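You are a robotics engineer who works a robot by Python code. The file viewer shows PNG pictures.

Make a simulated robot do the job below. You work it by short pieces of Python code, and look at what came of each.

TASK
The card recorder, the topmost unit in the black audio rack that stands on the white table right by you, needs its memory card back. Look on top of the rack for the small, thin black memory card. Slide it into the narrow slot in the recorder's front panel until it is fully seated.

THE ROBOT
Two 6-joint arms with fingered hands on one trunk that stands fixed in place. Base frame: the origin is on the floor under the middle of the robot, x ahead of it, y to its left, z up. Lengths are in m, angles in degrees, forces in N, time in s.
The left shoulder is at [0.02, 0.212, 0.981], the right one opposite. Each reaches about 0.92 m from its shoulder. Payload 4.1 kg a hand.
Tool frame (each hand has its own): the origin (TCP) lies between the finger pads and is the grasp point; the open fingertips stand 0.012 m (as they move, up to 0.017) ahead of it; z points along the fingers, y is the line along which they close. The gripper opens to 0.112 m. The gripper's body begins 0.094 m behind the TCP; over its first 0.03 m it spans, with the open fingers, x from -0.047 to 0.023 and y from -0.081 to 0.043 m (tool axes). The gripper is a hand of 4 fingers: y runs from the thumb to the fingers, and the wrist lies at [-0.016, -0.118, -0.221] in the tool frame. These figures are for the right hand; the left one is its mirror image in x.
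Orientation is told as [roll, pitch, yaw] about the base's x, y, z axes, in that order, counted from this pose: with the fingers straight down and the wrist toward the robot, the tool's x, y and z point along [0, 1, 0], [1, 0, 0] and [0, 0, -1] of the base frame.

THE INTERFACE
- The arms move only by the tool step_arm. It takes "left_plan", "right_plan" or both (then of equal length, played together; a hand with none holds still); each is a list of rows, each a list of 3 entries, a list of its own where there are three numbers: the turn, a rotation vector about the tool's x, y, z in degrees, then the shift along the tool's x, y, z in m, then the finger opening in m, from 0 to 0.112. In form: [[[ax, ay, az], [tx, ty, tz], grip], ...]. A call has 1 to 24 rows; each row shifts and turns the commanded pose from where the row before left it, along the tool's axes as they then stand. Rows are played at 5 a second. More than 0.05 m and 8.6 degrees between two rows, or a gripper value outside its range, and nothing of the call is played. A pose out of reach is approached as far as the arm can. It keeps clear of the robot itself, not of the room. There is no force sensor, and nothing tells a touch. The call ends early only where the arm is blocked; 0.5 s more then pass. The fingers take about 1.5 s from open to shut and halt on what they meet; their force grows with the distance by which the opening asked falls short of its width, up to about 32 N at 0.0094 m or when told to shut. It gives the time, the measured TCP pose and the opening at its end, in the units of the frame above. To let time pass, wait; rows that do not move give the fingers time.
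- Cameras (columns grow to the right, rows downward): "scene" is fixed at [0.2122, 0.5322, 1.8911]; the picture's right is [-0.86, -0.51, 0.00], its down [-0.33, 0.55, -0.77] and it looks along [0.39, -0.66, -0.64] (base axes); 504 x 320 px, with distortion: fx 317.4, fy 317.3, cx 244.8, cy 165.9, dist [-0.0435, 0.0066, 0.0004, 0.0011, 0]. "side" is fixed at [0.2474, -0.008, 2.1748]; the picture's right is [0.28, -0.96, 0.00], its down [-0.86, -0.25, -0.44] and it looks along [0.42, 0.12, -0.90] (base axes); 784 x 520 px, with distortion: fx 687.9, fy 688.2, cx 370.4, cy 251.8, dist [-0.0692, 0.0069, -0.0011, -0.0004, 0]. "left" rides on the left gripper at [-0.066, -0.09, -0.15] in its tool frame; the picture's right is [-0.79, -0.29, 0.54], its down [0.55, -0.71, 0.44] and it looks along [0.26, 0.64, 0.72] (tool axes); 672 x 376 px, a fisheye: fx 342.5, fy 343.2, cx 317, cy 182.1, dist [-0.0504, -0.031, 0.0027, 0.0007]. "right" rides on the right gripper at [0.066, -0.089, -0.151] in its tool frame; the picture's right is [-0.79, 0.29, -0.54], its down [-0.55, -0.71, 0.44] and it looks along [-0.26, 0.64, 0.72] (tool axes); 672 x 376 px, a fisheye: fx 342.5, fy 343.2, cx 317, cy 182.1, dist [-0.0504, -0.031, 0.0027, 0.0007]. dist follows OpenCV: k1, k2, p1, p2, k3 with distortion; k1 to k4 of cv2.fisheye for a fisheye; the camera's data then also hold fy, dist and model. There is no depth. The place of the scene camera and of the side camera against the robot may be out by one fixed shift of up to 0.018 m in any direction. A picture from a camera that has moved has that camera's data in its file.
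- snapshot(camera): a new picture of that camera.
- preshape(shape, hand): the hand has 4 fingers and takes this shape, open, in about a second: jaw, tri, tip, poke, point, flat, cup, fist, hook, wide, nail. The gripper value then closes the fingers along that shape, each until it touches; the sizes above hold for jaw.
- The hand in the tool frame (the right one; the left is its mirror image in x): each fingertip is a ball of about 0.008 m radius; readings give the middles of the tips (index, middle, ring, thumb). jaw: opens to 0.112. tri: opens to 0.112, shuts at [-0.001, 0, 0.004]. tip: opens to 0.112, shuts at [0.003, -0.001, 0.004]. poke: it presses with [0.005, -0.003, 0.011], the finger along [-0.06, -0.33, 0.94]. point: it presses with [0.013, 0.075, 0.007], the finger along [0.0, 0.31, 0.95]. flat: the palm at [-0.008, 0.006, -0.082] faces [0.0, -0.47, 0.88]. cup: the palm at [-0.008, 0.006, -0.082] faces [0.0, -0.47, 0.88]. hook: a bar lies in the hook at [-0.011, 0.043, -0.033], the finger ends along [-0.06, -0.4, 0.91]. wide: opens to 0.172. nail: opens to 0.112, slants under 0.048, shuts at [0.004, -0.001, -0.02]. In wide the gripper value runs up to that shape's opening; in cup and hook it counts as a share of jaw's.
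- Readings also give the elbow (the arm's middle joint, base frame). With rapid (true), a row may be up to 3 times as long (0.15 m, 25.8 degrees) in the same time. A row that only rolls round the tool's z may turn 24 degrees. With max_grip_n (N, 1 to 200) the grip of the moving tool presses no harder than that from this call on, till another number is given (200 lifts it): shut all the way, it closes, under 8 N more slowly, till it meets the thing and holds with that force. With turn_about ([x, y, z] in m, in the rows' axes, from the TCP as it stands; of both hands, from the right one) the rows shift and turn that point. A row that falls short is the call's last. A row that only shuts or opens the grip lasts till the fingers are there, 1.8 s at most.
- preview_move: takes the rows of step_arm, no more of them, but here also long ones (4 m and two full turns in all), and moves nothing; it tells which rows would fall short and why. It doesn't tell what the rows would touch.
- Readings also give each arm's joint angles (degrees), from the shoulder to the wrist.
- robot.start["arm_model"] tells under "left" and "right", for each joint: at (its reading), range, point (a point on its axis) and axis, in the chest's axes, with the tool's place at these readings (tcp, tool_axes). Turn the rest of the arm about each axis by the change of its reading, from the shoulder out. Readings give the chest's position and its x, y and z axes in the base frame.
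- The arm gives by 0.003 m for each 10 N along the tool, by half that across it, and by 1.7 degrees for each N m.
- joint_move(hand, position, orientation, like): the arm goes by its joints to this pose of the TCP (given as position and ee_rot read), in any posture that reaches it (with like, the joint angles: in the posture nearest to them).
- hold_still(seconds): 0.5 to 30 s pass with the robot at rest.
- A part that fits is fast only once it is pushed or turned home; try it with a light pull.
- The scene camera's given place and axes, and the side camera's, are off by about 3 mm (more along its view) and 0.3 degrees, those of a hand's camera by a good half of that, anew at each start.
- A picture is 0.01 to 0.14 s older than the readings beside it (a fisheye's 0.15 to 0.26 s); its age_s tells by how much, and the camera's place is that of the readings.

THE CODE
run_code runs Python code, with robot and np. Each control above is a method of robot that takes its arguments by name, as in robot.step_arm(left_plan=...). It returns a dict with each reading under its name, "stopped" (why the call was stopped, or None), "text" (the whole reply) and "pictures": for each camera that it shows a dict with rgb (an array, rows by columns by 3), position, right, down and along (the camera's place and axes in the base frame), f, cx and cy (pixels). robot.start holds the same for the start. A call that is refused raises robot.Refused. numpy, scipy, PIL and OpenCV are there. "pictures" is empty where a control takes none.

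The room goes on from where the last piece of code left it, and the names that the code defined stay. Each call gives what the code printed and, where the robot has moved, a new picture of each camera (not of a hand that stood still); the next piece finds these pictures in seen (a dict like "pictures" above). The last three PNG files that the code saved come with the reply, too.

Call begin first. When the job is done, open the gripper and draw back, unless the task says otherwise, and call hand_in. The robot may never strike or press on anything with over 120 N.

Request:
begin()

```text
The code runs in /workdir/runs/start0.
clock: 0.0
left_position: [0.3934, 0.2122, 1.1825]
left_ee_rot: [0.0, 0.1, 0.0]
left_opening: 0.1118
left_shape: jaw
left_fingertips: [[-0.012, 0.0625, 0.0039], [0.0113, 0.0641, 0.0047], [0.0341, 0.0638, -0.0004], [0.0014, -0.0643, 0.0022]]
left_joint angles: [-36.4, -6.5, 0.0, 106.0, -40.0, 63.9, 42.5]
left_elbow: [0.0151, 0.3438, 1.3303]
right_position: [0.3946, -0.2132, 1.1826]
right_ee_rot: [0.1, 0.0, 0.0]
right_opening: 0.1115
right_shape: jaw
right_fingertips: [[0.0115, 0.0635, 0.0039], [-0.0111, 0.064, 0.004], [-0.034, 0.064, -0.0003], [0.0007, -0.064, 0.001]]
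right_joint angles: [-36.4, -6.5, 0.0, 106.0, -40.0, 63.9, 42.5]
right_elbow: [0.0122, -0.3439, 1.3288]
chest position: [-0.0005, 0.0001, 0.98]
chest axes: [[1.0, 0.0, 0.0], [0.0, 1.0, 0.0], [0.0, 0.0, 1.0]]
at 0 s; pictures: scene, right, left, side
```

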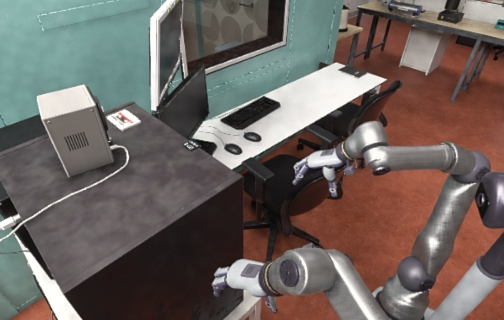

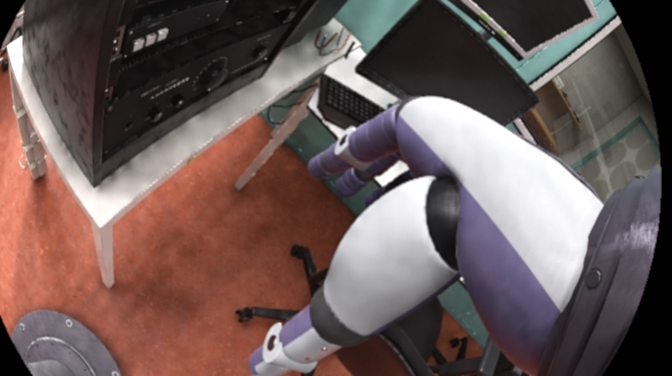

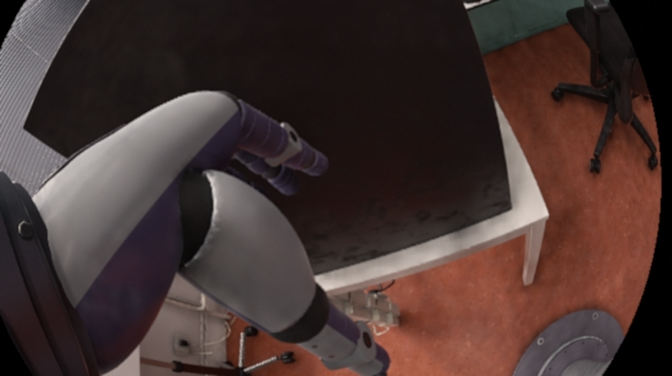

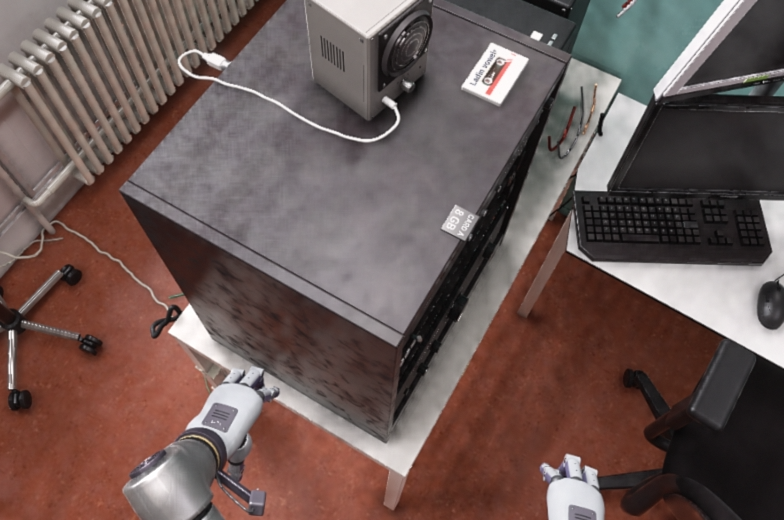

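```python
import cv2, json
from PIL import Image
s=robot.start
print(s.keys())
for k,v in s['pictures'].items():
    print(k,{a:(b if a!='rgb' else b.shape) for a,b in v.items()})
print(s['arm_model'])
def crop(p,box,z,name):
    im=Image.fromarray(p['rgb']).crop(box)
    im=im.resize((int(im.width*z),int(im.height*z)),Image.BICUBIC); im.save(name)
crop(s['pictures']['side'],(380,140,560,320),5,'a.png')
crop(s['pictures']['scene'],(90,70,270,230),5,'b.png')
crop(s['pictures']['right'],(60,0,360,200),4,'c.png')
```

```text
dict_keys(['stopped', 'text', 'clock', 'left_position', 'left_ee_rot', 'left_opening', 'left_shape', 'left_fingertips', 'left_joint angles', 'left_elbow', 'right_position', 'right_ee_rot', 'right_opening', 'right_shape', 'right_fingertips', 'right_joint angles', 'right_elbow', 'chest position', 'chest axes', 'pictures', 'arm_model'])
scene {'position': array([0.2122, 0.5322, 1.8911]), 'right': array([-0.862 , -0.5069,  0.    ]), 'down': array([-0.3252,  0.5531, -0.767 ]), 'along': array([ 0.3888, -0.6612, -0.6416]), 'f': 317.4, 'cx': 244.8, 'cy': 165.9, 'fy': 317.3, 'dist': array([-0.0435,  0.0066,  0.0004,  0.0011,  0.    ]), 'model': 'radial', 'age_s': 0.092, 'rgb': (320, 504, 3)}
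right {'position': array([ 0.3047, -0.1452,  1.3349]), 'right': array([ 0.2884, -0.7924,  0.5377]), 'down': array([-0.7098, -0.5537, -0.4353]), 'along': array([ 0.6427, -0.2561, -0.7221]), 'f': 342.5, 'cx': 317.0, 'cy': 182.1, 'fy': 343.2, 'dist': array([-0.0504, -0.031 ,  0.0027,  0.0007]), 'model': 'fisheye', 'age_s': 0.186, 'rgb': (376, 672, 3)}
left {'position': array([0.3056, 0.146 , 1.334 ]), 'right': array([-0.2874, -0.7918, -0.5389]), 'down': array([-0.7091,  0.5542, -0.4361]), 'along': array([ 0.644 ,  0.2568, -0.7207]), 'f': 342.5, 'cx': 317.0, 'cy': 182.1, 'fy': 343.2, 'dist': array([-0.0504, -0.031 ,  0.0027,  0.0007]), 'model': 'fisheye', 'age_s': 0.202, 'rgb': (376, 672, 3)}
side {'position': array([ 0.2474, -0.008 ,  2.1748]), 'right': array([ 0.2756, -0.9613,  0.    ]), 'down': array([-0.8631, -0.2474, -0.4402]), 'along': array([ 0.4232,  0.1213, -0.8979]), 'f': 687.9, 'cx': 370.4, 'cy': 251.8, 'fy': 688.2, 'dist': array([-0.0692,  0.0069, -0.0011, -0.0004,  0.    ]), 'model': 'radial', 'age_s': 0.095, 'rgb': (520, 784, 3)}
{'left': {'at': [-36.42, -6.53, 0.0, 105.96, -40.04, 63.88, 42.47], 'range': [[-129.0, 129.0], [-84.0, 118.0], [0.0, 0.0], [2.0, 147.0], [-164.0, 164.0], [-115.0, 115.0], [-172.0, 172.0]], 'point': [[0.02, 0.1566, -0.1514], [0.02, 0.2119, 0.0], [0.0098, 0.257, 0.1016], [0.015, 0.3436, 0.35], [0.0911, 0.2981, 0.3891], [0.2764, 0.2285, 0.4234], [0.3186, 0.2285, 0.3675]], 'axis': [[0.0, 0.3429, 0.9394], [0.5937, 0.7559, -0.2759], [0.0, 0.0, 0.0], [0.5937, 0.7559, -0.2759], [-0.7938, 0.6063, -0.0468], [0.5394, 0.7375, 0.4064], [-0.6017, 0.0, 0.7987]], 'slides': [False, False, False, False, False, False, False], 'tcp': [0.3946, 0.212, 0.2021], 'tool_axes': [[0.0001, 1.0, 0.0], [1.0, -0.0001, -0.0001], [-0.0001, 0.0, -1.0]]}, 'right': {'at':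 [-36.42, -6.54, 0.0, 105.96, -40.04, 63.88, 42.46], 'range': [[-129.0, 129.0], [-84.0, 118.0], [0.0, 0.0], [2.0, 147.0], [-164.0, 164.0], [-115.0, 115.0], [-172.0, 172.0]], 'point': [[0.02, -0.1566, -0.1514], [0.02, -0.2119, 0.0], [0.0098, -0.2571, 0.1016], [0.0149, -0.3436, 0.35], [0.0911, -0.2981, 0.3891], [0.2764, -0.2285, 0.4235], [0.3185, -0.2285, 0.3676]], 'axis': [[0.0, 0.3429, -0.9394], [-0.5938, 0.7559, 0.2759], [0.0, 0.0, 0.0], [-0.5938, 0.7559, 0.2759], [0.7938, 0.6064, 0.047], [-0.5394, 0.7376, -0.4063], [0.6018, 0.0001, -0.7987]], 'slides': [False, False, False, False, False, False, False], 'tcp': [0.3946, -0.212, 0.2021], 'tool_axes': [[-0.0003, 1.0, -0.0001], [1.0, 0.0003, 0.0], [0.0, -0.0001, -1.0]]}}
at 0 s; pictures: a.png, b.png, c.png
```

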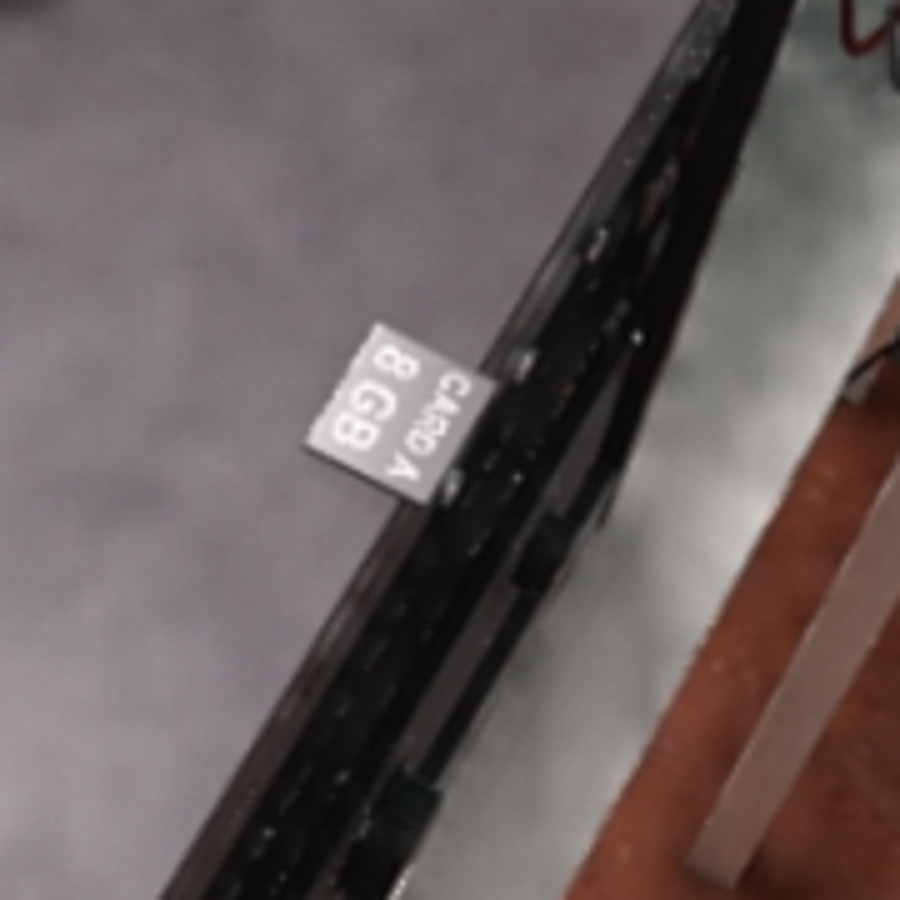

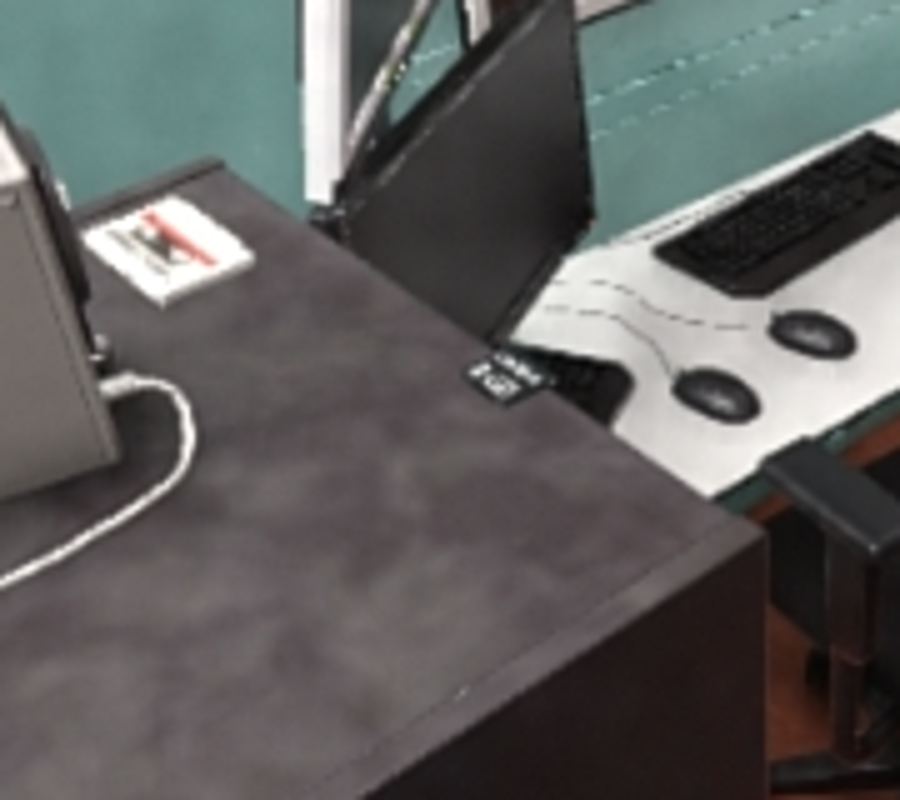

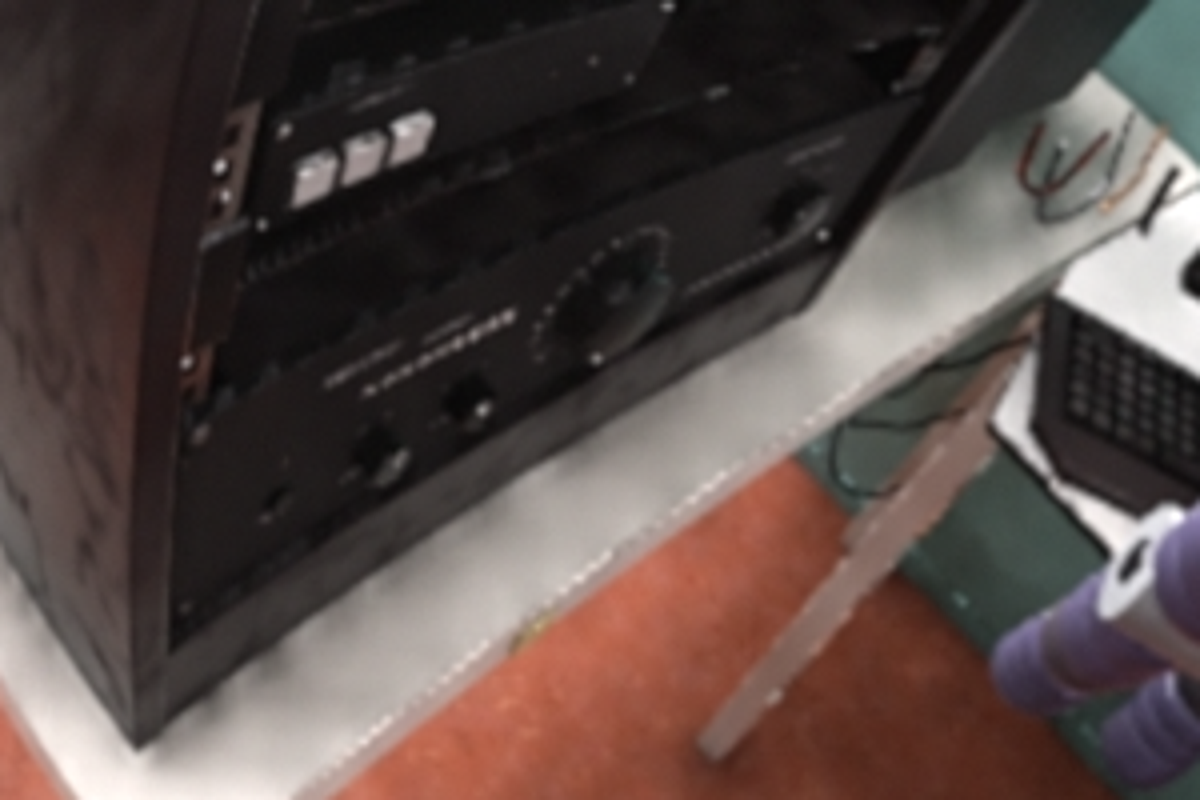

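```python
from scipy.spatial.transform import Rotation as Rot
np.set_printoptions(precision=4,suppress=True,linewidth=150)
def Kmat(p): return np.array([[p['f'],0,p['cx']],[0,p['fy'],p['cy']],[0,0,1.]])
def Rc(p): return np.array([p['right'],p['down'],p['along']]).T
def ray(p,uv):
    uv=np.array(uv,float).reshape(1,1,2)
    if p['model']=='fisheye': n=cv2.fisheye.undistortPoints(uv,Kmat(p),np.array(p['dist'],float))
    else: n=cv2.undistortPoints(uv,Kmat(p),np.array(p['dist'],float))
    d=Rc(p)@np.array([n[0,0,0],n[0,0,1],1.]); return np.array(p['position']),d/np.linalg.norm(d)
def proj(p,X):
    X=np.array(X,float).reshape(-1,3); c=(X-p['position'])@Rc(p)
    if p['model']=='fisheye':
        r=np.hypot(c[:,0],c[:,1]); th=np.arctan2(r,c[:,2]); k=p['dist']
        td=th*(1+k[0]*th**2+k[1]*th**4+k[2]*th**6+k[3]*th**8)
        s=td/np.maximum(r,1e-12)
        return np.c_[p['f']*c[:,0]*s+p['cx'],p['fy']*c[:,1]*s+p['cy']]
    return cv2.projectPoints(c,np.zeros(3),np.zeros(3),Kmat(p),np.array(p['dist'],float))[0].reshape(-1,2)
def tri(obs):
    A=np.zeros((3,3));b=np.zeros(3);rs=[]
    for p,uv in obs:
        o,d=ray(p,uv);M=np.eye(3)-np.outer(d,d);A+=M;b+=M@o;rs.append((o,M))
    X=np.linalg.solve(A,b)
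    return X,[round(float(np.linalg.norm(M@(X-o))),4) for o,M in rs]
def onplane(p,uv,P0,n=(0,0,1)):
    o,d=ray(p,uv);n=np.array(n,float);return o+d*((np.array(P0)-o)@n)/(d@n)
P0=s['pictures'];sd=P0['side'];sc=P0['scene']
def c2(box,z,uv): return ((uv[0]+.5)/z-.5+box[0],(uv[1]+.5)/z-.5+box[1])
A=lambda uv:c2((380,140),5,uv);B=lambda uv:c2((90,70),5,uv)
print('near corner',tri([(sd,(402,344)),(sc,B((766,535)))]))
print('far corner',tri([(sd,(571,56)),(sc,B((219,160)))]))
print('card',tri([(sd,A((305,445))),(sc,B((503,403)))]))
print('card',tri([(sd,A((378,322))),(sc,B((466,375)))]))
print('card',tri([(sd,A((498,381))),(sc,B((507,350)))]))
print('card',tri([(sd,A((428,502))),(sc,B((553,378)))]))
print('back corner',tri([(sd,(122,190)),(sc,(65,293))]))
```

```text
near corner (array([0.5161, 0.0286, 1.3656]), [0.0019, 0.0019])
far corner (array([ 1.0266, -0.1032,  1.3738]), [0.0019, 0.0019])
card (array([0.6822, 0.0207, 1.3775]), [0.0009, 0.0009])
card (array([0.7205, 0.0095, 1.3769]), [0.0025, 0.0025])
card (array([ 0.7165, -0.0246,  1.373 ]), [0.0002, 0.0002])
card (array([ 0.6756, -0.0143,  1.3747]), [0.0004, 0.0004])
back corner (array([0.6234, 0.4551, 1.3706]), [0.0002, 0.0002])
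at 0 s; pictures: none, as the robot has not moved
```

```python
from scipy.optimize import least_squares
AM=s['arm_model']; CH=np.array(s['chest position'])
R0=np.array([[0,1,0],[1,0,0],[0,0,-1.]]).T
def rpy2R(e): return Rot.from_euler('xyz',e,degrees=True).as_matrix()@R0
def R2rpy(R): return Rot.from_matrix(R@R0.T).as_euler('xyz',degrees=True)
def fk(q,h='right',pts=False):
    m=AM[h];R=np.eye(3);t=np.zeros(3);P=[]
    for i in range(7):
        a=np.array(m['axis'][i]);p=np.array(m['point'][i])
        P.append(R@p+t+CH)
        if np.linalg.norm(a)<.5: continue
        Ri=Rot.from_rotvec(a/np.linalg.norm(a)*np.radians(q[i]-m['at'][i])).as_matrix()
        t=t+R@(p-Ri@p);R=R@Ri
    X=R@np.array(m['tcp'])+t+CH;RR=R@np.array(m['tool_axes']).T
    return (X,RR,np.array(P)) if pts else (X,RR)
def ik(X,R,h='right',q0=None,n=25):
    m=AM[h];rg=np.array(m['range']);idx=[0,1,3,4,5,6];out=[]
    rng=np.random.default_rng(0)
    def f(v):
        q=np.zeros(7);q[idx]=v;x,r=fk(q,h)
        return np.r_[(x-X),0.3*Rot.from_matrix(r@R.T).as_rotvec()]
    for k in range(n if q0 is None else 1):
        v=rng.uniform(rg[idx,0],rg[idx,1]) if q0 is None else np.clip(np.array(q0)[idx],rg[idx,0]+.01,rg[idx,1]-.01)
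        r=least_squares(f,v,bounds=(rg[idx,0],rg[idx,1]),max_nfev=60)
        if r.cost<1e-7:
            q=np.zeros(7);q[idx]=r.x
            if not any(np.abs(q-o).max()<2 for o in out): out.append(q)
    return out
ang=np.radians(-14.5);U=np.array([np.cos(ang),np.sin(ang),0]);W=np.array([-np.sin(ang),np.cos(ang),0]);Z=np.array([0,0,1.])
def mkR(z,y):
    z=np.array(z,float);z/=np.linalg.norm(z);y=np.array(y,float);y=y-z*(y@z);y/=np.linalg.norm(y);return np.array([np.cross(y,z),y,z]).T
G=np.array([0.695,-0.02,1.375])
for nm,R in [('fingers up',mkR(W,Z)),('thumb up',mkR(W,-Z)),('fingers up yaw30',mkR(W+.58*U,Z)),('thumb up yaw30',mkR(W+.58*U,-Z))]:
    print(nm,R2rpy(R))
    for q in ik(G,R): print('   ',q.round(0),fk(q,pts=True)[2][[3,5]].round(2).tolist())
print('monitor',tri([(sd,(655,100)),(sc,B((332,190)))]))
print('kbd',tri([(sd,(770,263)),(sc,B((612,428)))]))
```

```text
solution.py:74: UserWarning: Gimbal lock detected. Setting third angle to zero since it is not possible to uniquely determine all angles.
fingers up [ 75.5 -90.    0. ]
thumb up [104.5  90.    0. ]
fingers up yaw30 [ 45.3863 -90.       0.    ]
    [  -9.   39.    0.   50.  119.   47. -125.] [[0.28, -0.26, 1.24], [0.55, -0.19, 1.26]]
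    [-17.  37.   0.  74. -42. -55.  27.] [[0.26, -0.24, 1.27], [0.55, -0.19, 1.26]]
thumb up yaw30 [134.6137  90.       0.    ]
monitor (array([ 1.1053, -0.2725,  1.2422]), [0.003, 0.003])
kbd (array([ 1.2631, -0.816 ,  0.5681]), [0.0003, 0.0003])
at 0 s; pictures: none, as the robot has not moved
```

```python
import warnings;warnings.filterwarnings('ignore')
def Rg(yaw,pitch,roll=0):
    # fingers up; yaw>0: z leans to +U ; pitch>0: z points down
    z=np.cos(np.radians(yaw))*W+np.sin(np.radians(yaw))*U
    R=mkR(z,Z)
    return R@Rot.from_euler('X',pitch,degrees=True).as_matrix()@Rot.from_euler('Z',roll,degrees=True).as_matrix()
print(Rg(0,20))
import time;t=time.time()
for roll in (0,180):
  for yaw in (0,15,30,45,60):
    for pitch in (-30,-15,0,15,30):
        r=ik(G,Rg(yaw,pitch,roll),n=5)
        print(roll,yaw,pitch,[q.round(0).astype(int).tolist() for q in r])
print(time.time()-t)
```

```text
[[-0.9681  0.0856  0.2353]
 [ 0.2504  0.3311  0.9098]
 [ 0.      0.9397 -0.342 ]]
0 0 -30 []
0 0 -15 []
0 0 0 []
0 0 15 []
0 0 30 []
0 15 -30 [[-7, 67, 0, 15, 139, 68, -118], [-16, 62, 0, 42, -34, -80, 41]]
0 15 -15 [[-6, 55, 0, 28, 124, 63, -112], [-14, 52, 0, 55, -46, -73, 44]]
0 15 0 [[-7, 51, 0, 23, 102, 55, -93], [-11, 46, 0, 56, -60, -62, 54]]
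0 15 15 []
0 15 30 []
0 30 -30 [[-9, 56, 0, 41, 147, 75, -144], [-19, 54, 0, 58, -28, -83, 20]]
0 30 -15 [[-8, 46, 0, 51, 136, 63, -139], [-18, 44, 0, 70, -33, -71, 21]]
0 30 0 [[-9, 39, 0, 50, 119, 48, -125], [-17, 37, 0, 73, -42, -55, 27]]
0 30 15 [[-14, 36, 0, 41, 84, 35, -92]]
0 30 30 [[-21, 42, 0, 20, 38, 42, -47]]
0 45 -30 [[-11, 52, 0, 53, 154, 78, -165]]
0 45 -15 [[-11, 42, 0, 64, 150, 65, -164], [-23, 41, 0, 77, -20, -70, 0]]
0 45 0 [[-12, 34, 0, 66, 142, 45, -157], [-24, 33, 0, 80, -19, -50, 1]]
0 45 15 [[-26, 29, 0, 75, -21, -26, 4], [-17, 30, 0, 56, 112, 20, -127]]
0 45 30 [[-29, 31, 0, 51, 12, 12, -29]]
0 60 -30 []
0 60 -15 []
0 60 0 [[-31, 33, 0, 79, 3, -51, -26]]
0 60 15 [[-33, 29, 0, 69, 25, -26, -46]]
0 60 30 [[-23, 30, 0, 51, 139, -10, -159], [-23, 28, 0, 69, -147, 11, 128]]
180 0 -30 []
180 0 -15 []
180 0 0 []
180 0 15 []
180 0 30 []
180 15 -30 [[-8, 43, 0, 39, -125, -58, -73]]
180 15 -15 []
180 15 0 []
180 15 15 []
180 15 30 []
180 30 -30 [[-24, 34, 0, 45, 28, 37, 135]]
180 30 -15 []
180 30 0 []
180 30 15 []
180 30 30 []
180 45 -30 []
180 45 -15 []
180 45 0 []
180 45 15 []
180 45 30 []
180 60 -30 [[-26, 31, 0, 55, 138, -21, 23]]
180 60 -15 [[-27, 38, 0, 32, 156, -50, 4]]
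180 60 0 []
180 60 15 []
180 60 30 []
28.847765922546387
at 0 s; pictures: none, as the robot has not moved
```

```python
O=np.array([0.516,0.029,0.]);RK=np.array([U,W,Z]).T
def rk(u,w,z): return O+RK@np.array([u,w,z],float)
def tork(X): return (np.array(X)-O)@RK
last=s
def pose(h='right',r=None):
    r=r or last
    return np.array(r[h+'_position']),rpy2R(r[h+'_ee_rot'])
cmd={h:pose(h) for h in('left','right')}
grip={'left':0.112,'right':0.112}
def rows_to(X0,R0_,X1,R1,g,step=0.03,astep=6,n=None):
    rv=Rot.from_matrix(R0_.T@R1).as_rotvec()
    n=n or max(1,int(np.ceil(max(np.linalg.norm(X1-X0)/step,np.degrees(np.linalg.norm(rv))/astep))))
    rows=[];R=R0_.copy();dR=Rot.from_rotvec(rv/n).as_matrix()
    for i in range(n):
        rows.append([np.degrees(rv/n).tolist(),(R.T@((X1-X0)/n)).tolist(),float(g)]);R=R@dR
    return rows
def rep(h='right'):
    X,R=pose(h);Xc,Rc_=cmd[h]
    print(h,'t',last['clock'],'rk',tork(X),'err(rk mm)',(1000*(X-Xc)@RK).round(1),'rot err',np.degrees(Rot.from_matrix(R@Rc_.T).as_rotvec()@RK).round(2),'open',last[h+'_opening'],'q',last[h+'_joint angles'],'stop',last['stopped'])
def go(X,R=None,h='right',g=None,step=0.03,astep=6,n=None,prev=False,quiet=False,**kw):
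    global last
    X=np.array(X,float);R=cmd[h][1] if R is None else R
    g=grip[h] if g is None else g
    rows=rows_to(*cmd[h],X,R,g,step,astep,n)
    if prev:
        print(robot.preview_move(**{h+'_plan':rows[:24]})['text'],len(rows));return
    for i in range(0,len(rows),24):
        last=robot.step_arm(**{h+'_plan':rows[i:i+24]},**kw)
        if last['stopped']:
            print('STOPPED',last['text']);cmd[h]=pose(h);grip[h]=g;return last
    cmd[h]=(X,R);grip[h]=g
    if not quiet: rep(h)
    return last
print(tork(pose()[0]),tork(pose('left')[0]))
Xv=rk(0.12,-0.13,1.31);Rv=Rg(40,30)
print([q.round(0) for q in ik(Xv,Rv,n=10)])
go(Xv,Rv,prev=True)
```

```text
[-0.0569 -0.2649  1.1826] [-0.1646  0.1467  1.1825]
[array([ -9.,  11.,   0.,  77.,  76.,  28., -93.]), array([-12.,   9.,   0., 103., -58., -29.,  36.])]
every row is in reach
right fingertips at the last pose, as now bent (base frame): [[0.621, -0.095, 1.362], [0.635, -0.114, 1.363], [0.645, -0.135, 1.365], [0.575, -0.143, 1.254]] 12
at 0 s; pictures: scene, side
```

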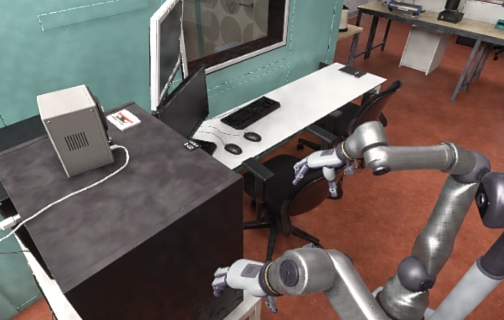

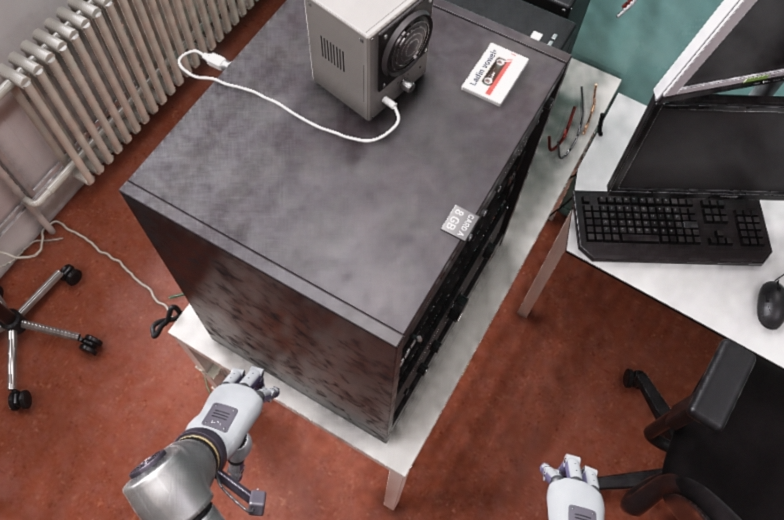

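```python
go(Xv,Rv)
V=[seen] if 'seen' in globals() else []
```

```text
right t 3.2 rk [ 0.1188 -0.1293  1.3109] err(rk mm) [-1.2  0.7  0.9] rot err [-0.28 -0.03  0.05] open 0.1115 q [-9.4, 10.9, 0.0, 77.4, 75.5, 27.2, -92.7] stop None
at 3 s; pictures: scene, right, side
```

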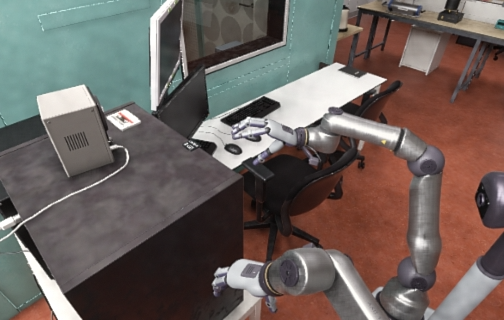

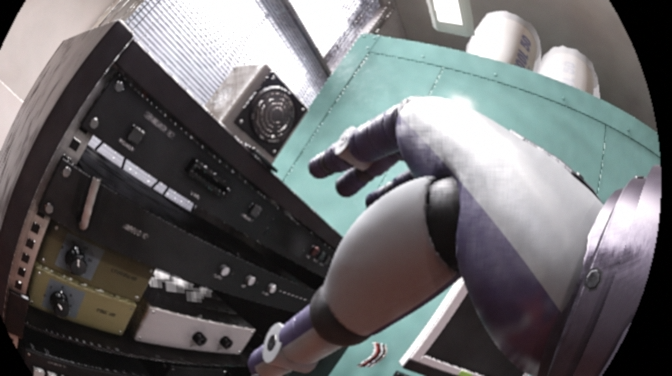

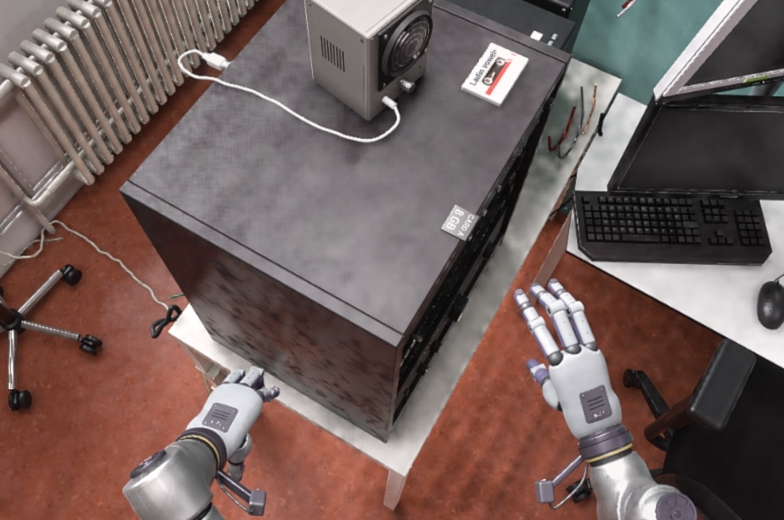

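```python
V1=dict(seen)
def gam(a,g=0.55): return (255*(a/255.)**g).astype(np.uint8)
def ortho(p,P0,ex,ey,xr,yr,ppm,g=0.55,grid=None):
    # image right=ex, up=ey
    xs=np.arange(xr[0],xr[1],1/ppm);ys=np.arange(yr[1],yr[0],-1/ppm)
    XX,YY=np.meshgrid(xs,ys);P=np.array(P0)+XX[...,None]*ex+YY[...,None]*ey
    uv=proj(p,P.reshape(-1,3)).reshape(*XX.shape,2).astype(np.float32)
    im=gam(cv2.remap(p['rgb'],uv[...,0],uv[...,1],cv2.INTER_CUBIC),g)
    if grid:
        for x in np.arange(np.ceil(xr[0]/grid)*grid,xr[1],grid):
            c=int(round((x-xr[0])*ppm));cv2.line(im,(c,0),(c,10),(255,255,0),1);cv2.putText(im,'%d'%round(x*1000),(c+2,22),0,.4,(255,255,0),1)
        for y in np.arange(np.ceil(yr[0]/grid)*grid,yr[1],grid):
            c=int(round((yr[1]-y)*ppm));cv2.line(im,(0,c),(10,c),(255,255,0),1);cv2.putText(im,'%d'%round(y*1000),(12,c+4),0,.4,(255,255,0),1)
    return im
def save(a,n): Image.fromarray(a).save(n)
def cropg(p,box,z,name,g=0.55):
    im=Image.fromarray(gam(p['rgb'],g)).crop(box)
    im=im.resize((int(im.width*z),int(im.height*z)),Image.BICUBIC); im.save(name)
cropg(V1['right'],(60,20,360,300),4,'a.png')
save(ortho(V1['right'],rk(0,0.01,0),U,Z,(-0.02,0.52),(1.18,1.40),2600,grid=.02),'b.png')
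```

```text
at 3 s; pictures: a.png, b.png
```

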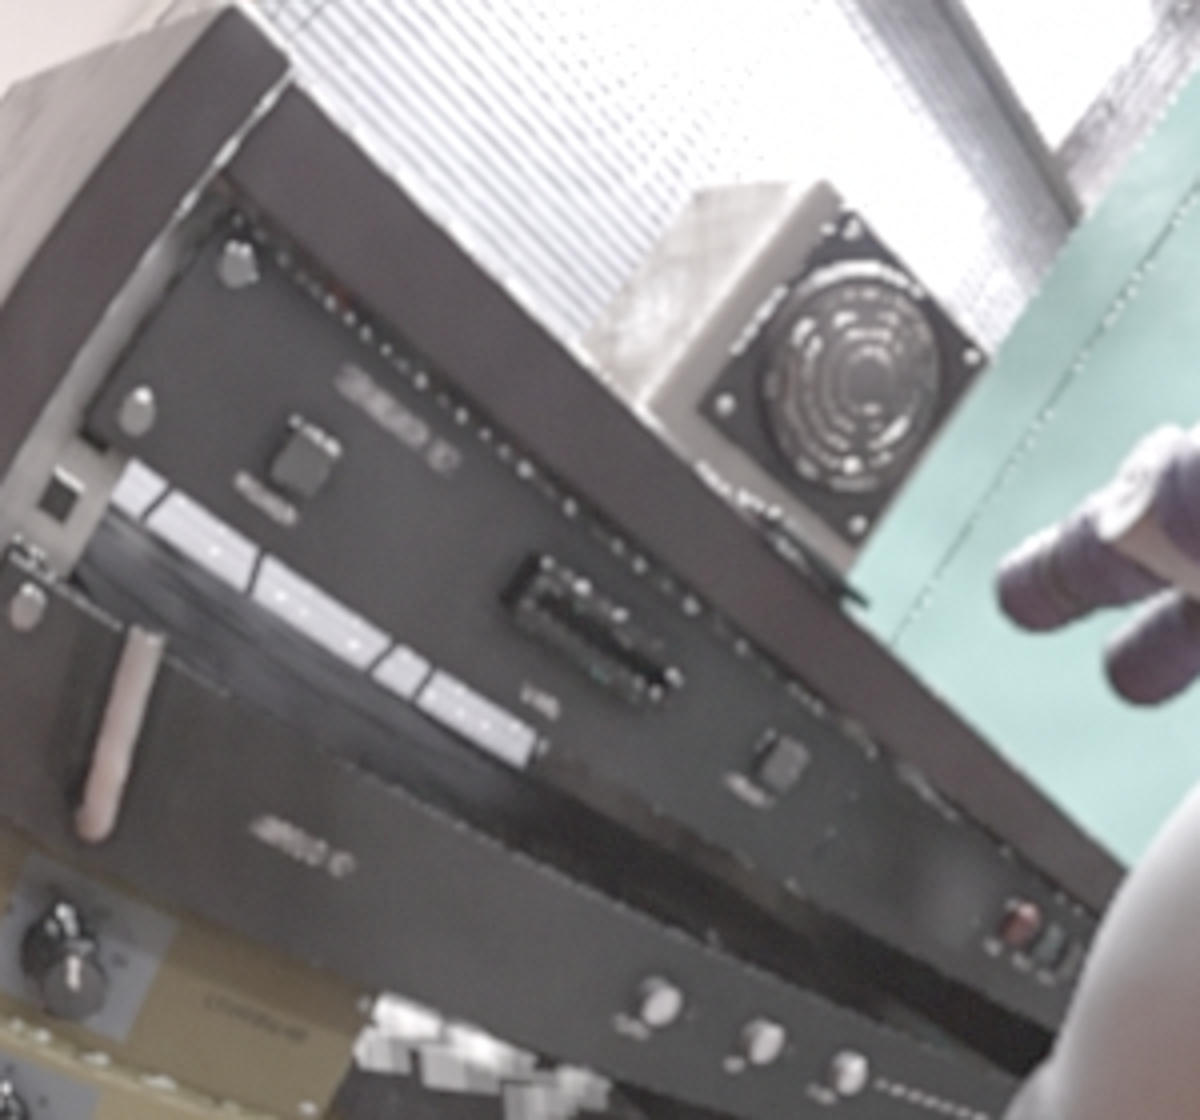

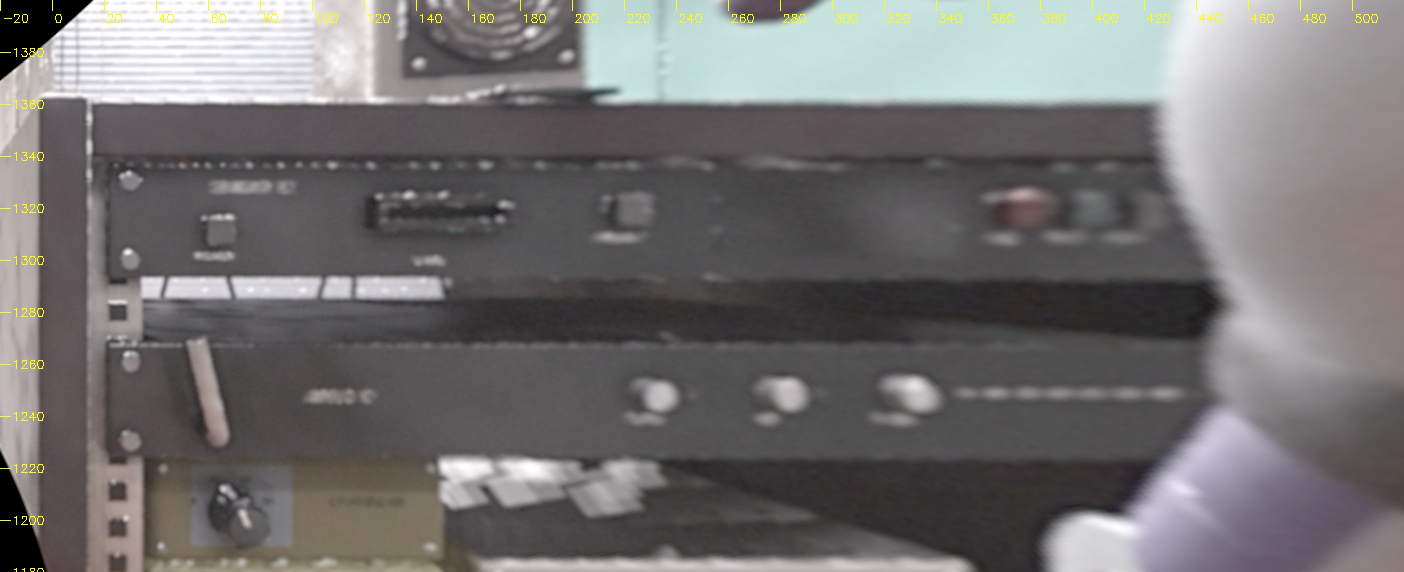

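```python
views=[V1['right']]
def snap(c='right'):
    robot.hold_still(seconds=0.5)
    return robot.snapshot(camera=c)['pictures'][c]
camT=np.array([0.066,-0.089,-0.151])
for (u,w,z,yaw,pit) in [(0.19,-0.07,1.31,45,25)]:
    X=rk(u,w,z);R=Rg(yaw,pit)
    print(tork(X+R@camT),[q.round(0) for q in ik(X,R,q0=last['right_joint angles'])])
    go(X,R)
    p=snap();views.append(p)
cropg(p,(0,0,400,300),3,'a.png')
save(ortho(p,rk(0,0.01,0),U,Z,(0.08,0.26),(1.28,1.39),7000,grid=.01),'b.png')
```

```text
[ 0.02   -0.1467  1.2932] [array([ -11.,   24.,    0.,   65.,   92.,   21., -109.])]
right t 4.6 rk [ 0.1888 -0.0688  1.3105] err(rk mm) [-1.2  1.2  0.5] rot err [-0.14  0.14 -0.2 ] open 0.1115 q [-11.6, 23.7, 0.0, 65.9, 92.3, 20.6, -109.3] stop None
at 5 s; pictures: scene, right, side, a.png, b.png
```

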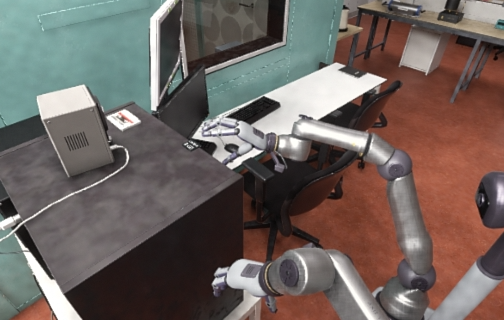

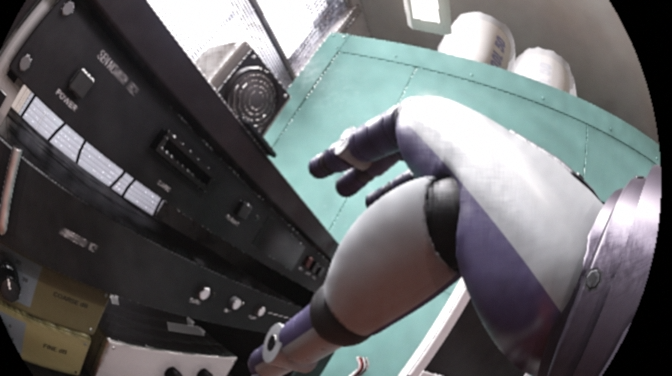

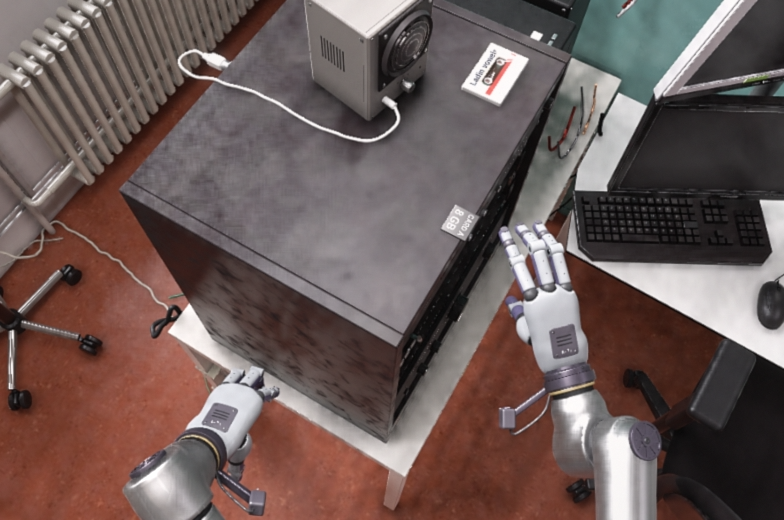

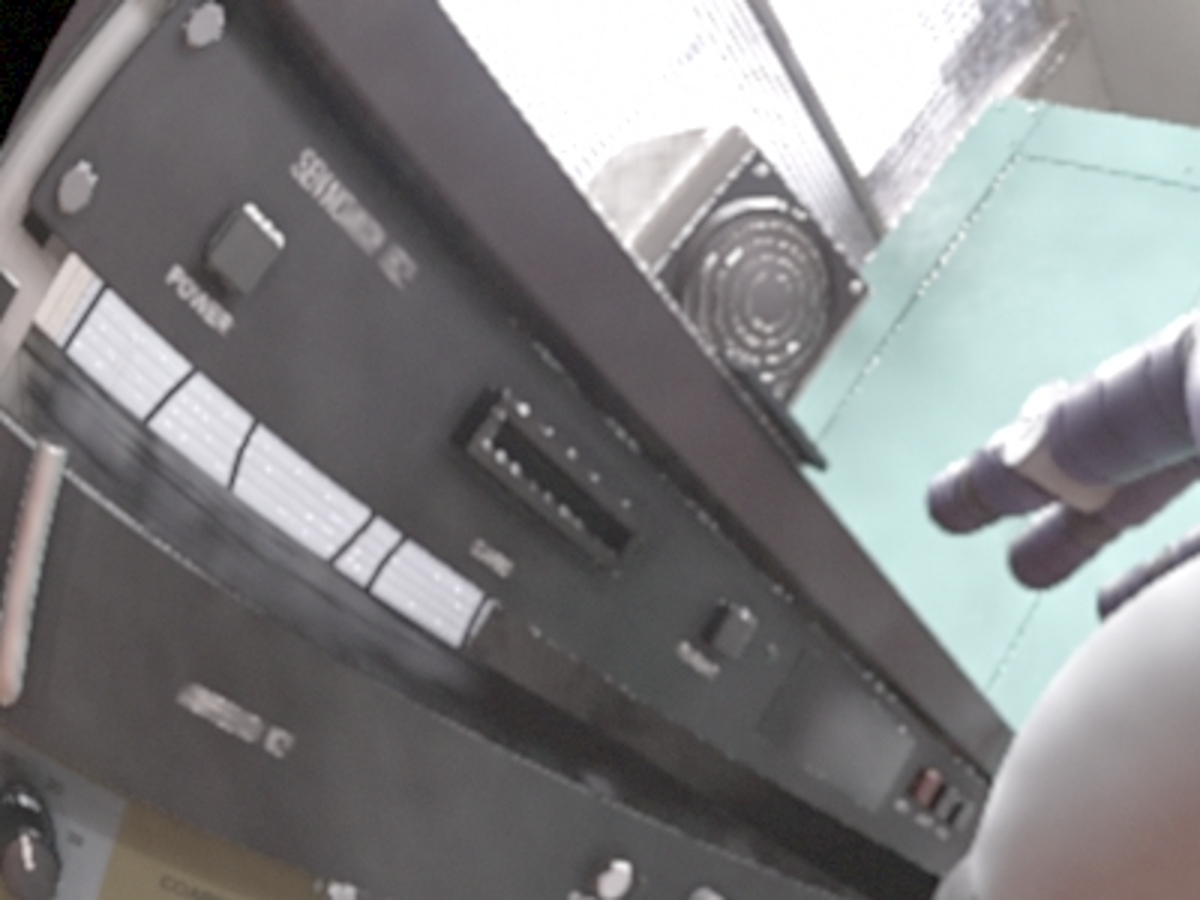

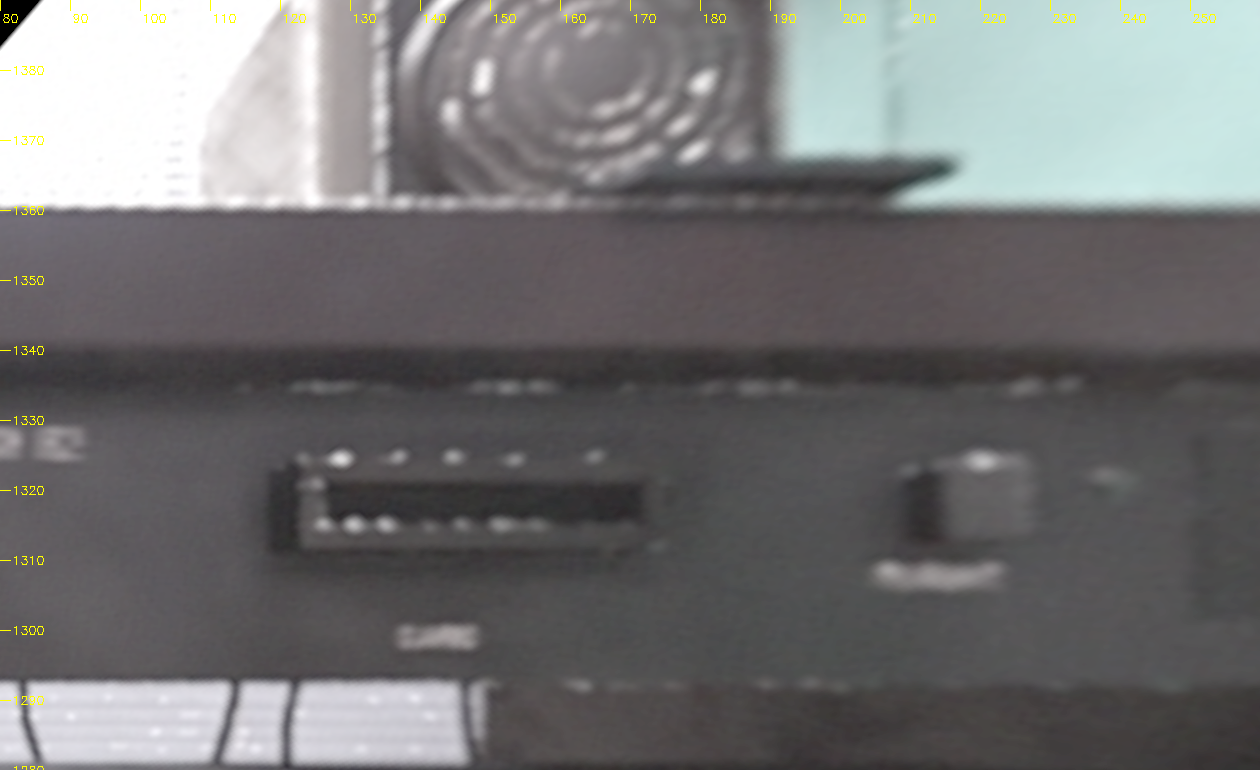

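```python
cands=[(0.16,-0.06,1.33,25,15),(0.24,-0.07,1.32,45,15),(0.18,-0.07,1.37,50,40),(0.16,-0.08,1.40,60,45),(0.14,-0.08,1.42,60,50),(0.12,-0.08,1.42,70,55)]
for (u,w,z,yaw,pit) in cands:
    X=rk(u,w,z);R=Rg(yaw,pit)
    print(tork(X+R@camT),[q.round(0) for q in ik(X,R,n=6)])
```

```text
[ 0.0288 -0.1852  1.2831] [array([  -5.,   29.,    0.,   58.,   96.,   49., -104.])]
[ 0.0739 -0.1428  1.2731] [array([-14.,  31.,   0.,  79., -37., -38.,  17.]), array([  -6.,   33.,    0.,   56.,  110.,   31., -124.])]
[ 0.0051 -0.1306  1.3989] [array([-27.,  25.,   0.,  56., -12.,  21.,  -6.])]
[-0.02   -0.1077  1.4438] [array([-33.,  25.,   0.,  55., -43.,  31.,  24.])]
[-0.0361 -0.1055  1.4785] [array([-37.,  34.,   0.,  27., -33.,  53.,  10.])]
[-0.0525 -0.0725  1.4926] []
at 5 s; pictures: none, as the robot has not moved
```

```python
for k,(u,w,z,yaw,pit) in enumerate([(0.25,-0.06,1.33,45,15),(0.17,-0.05,1.335,25,15)]):
    X=rk(u,w,z);R=Rg(yaw,pit)
    go(X,R)
    p=snap();views.append(p);print(tork(p['position']))
    save(ortho(p,rk(0,0.01,0),U,Z,(0.08,0.26),(1.28,1.39),7000,grid=.01),'b%d.png'%k)
```

```text
right t 6.1 rk [ 0.2502 -0.0586  1.3301] err(rk mm) [0.2 1.4 0.1] rot err [-0.36  0.06 -0.07] open 0.1115 q [-7.6, 35.3, 0.0, 49.8, 103.5, 28.2, -117.3] stop None
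[ 0.0835 -0.1317  1.284 ]
right t 7.9 rk [ 0.1701 -0.0477  1.3335] err(rk mm) [ 0.1  2.3 -1.5] rot err [ 0.1  -0.02 -0.2 ] open 0.1115 q [-6.0, 31.6, 0.0, 53.6, 94.1, 47.4, -101.9] stop None
[ 0.0382 -0.1728  1.2875]
at 8 s; pictures: scene, right, side, b0.png, b1.png
```

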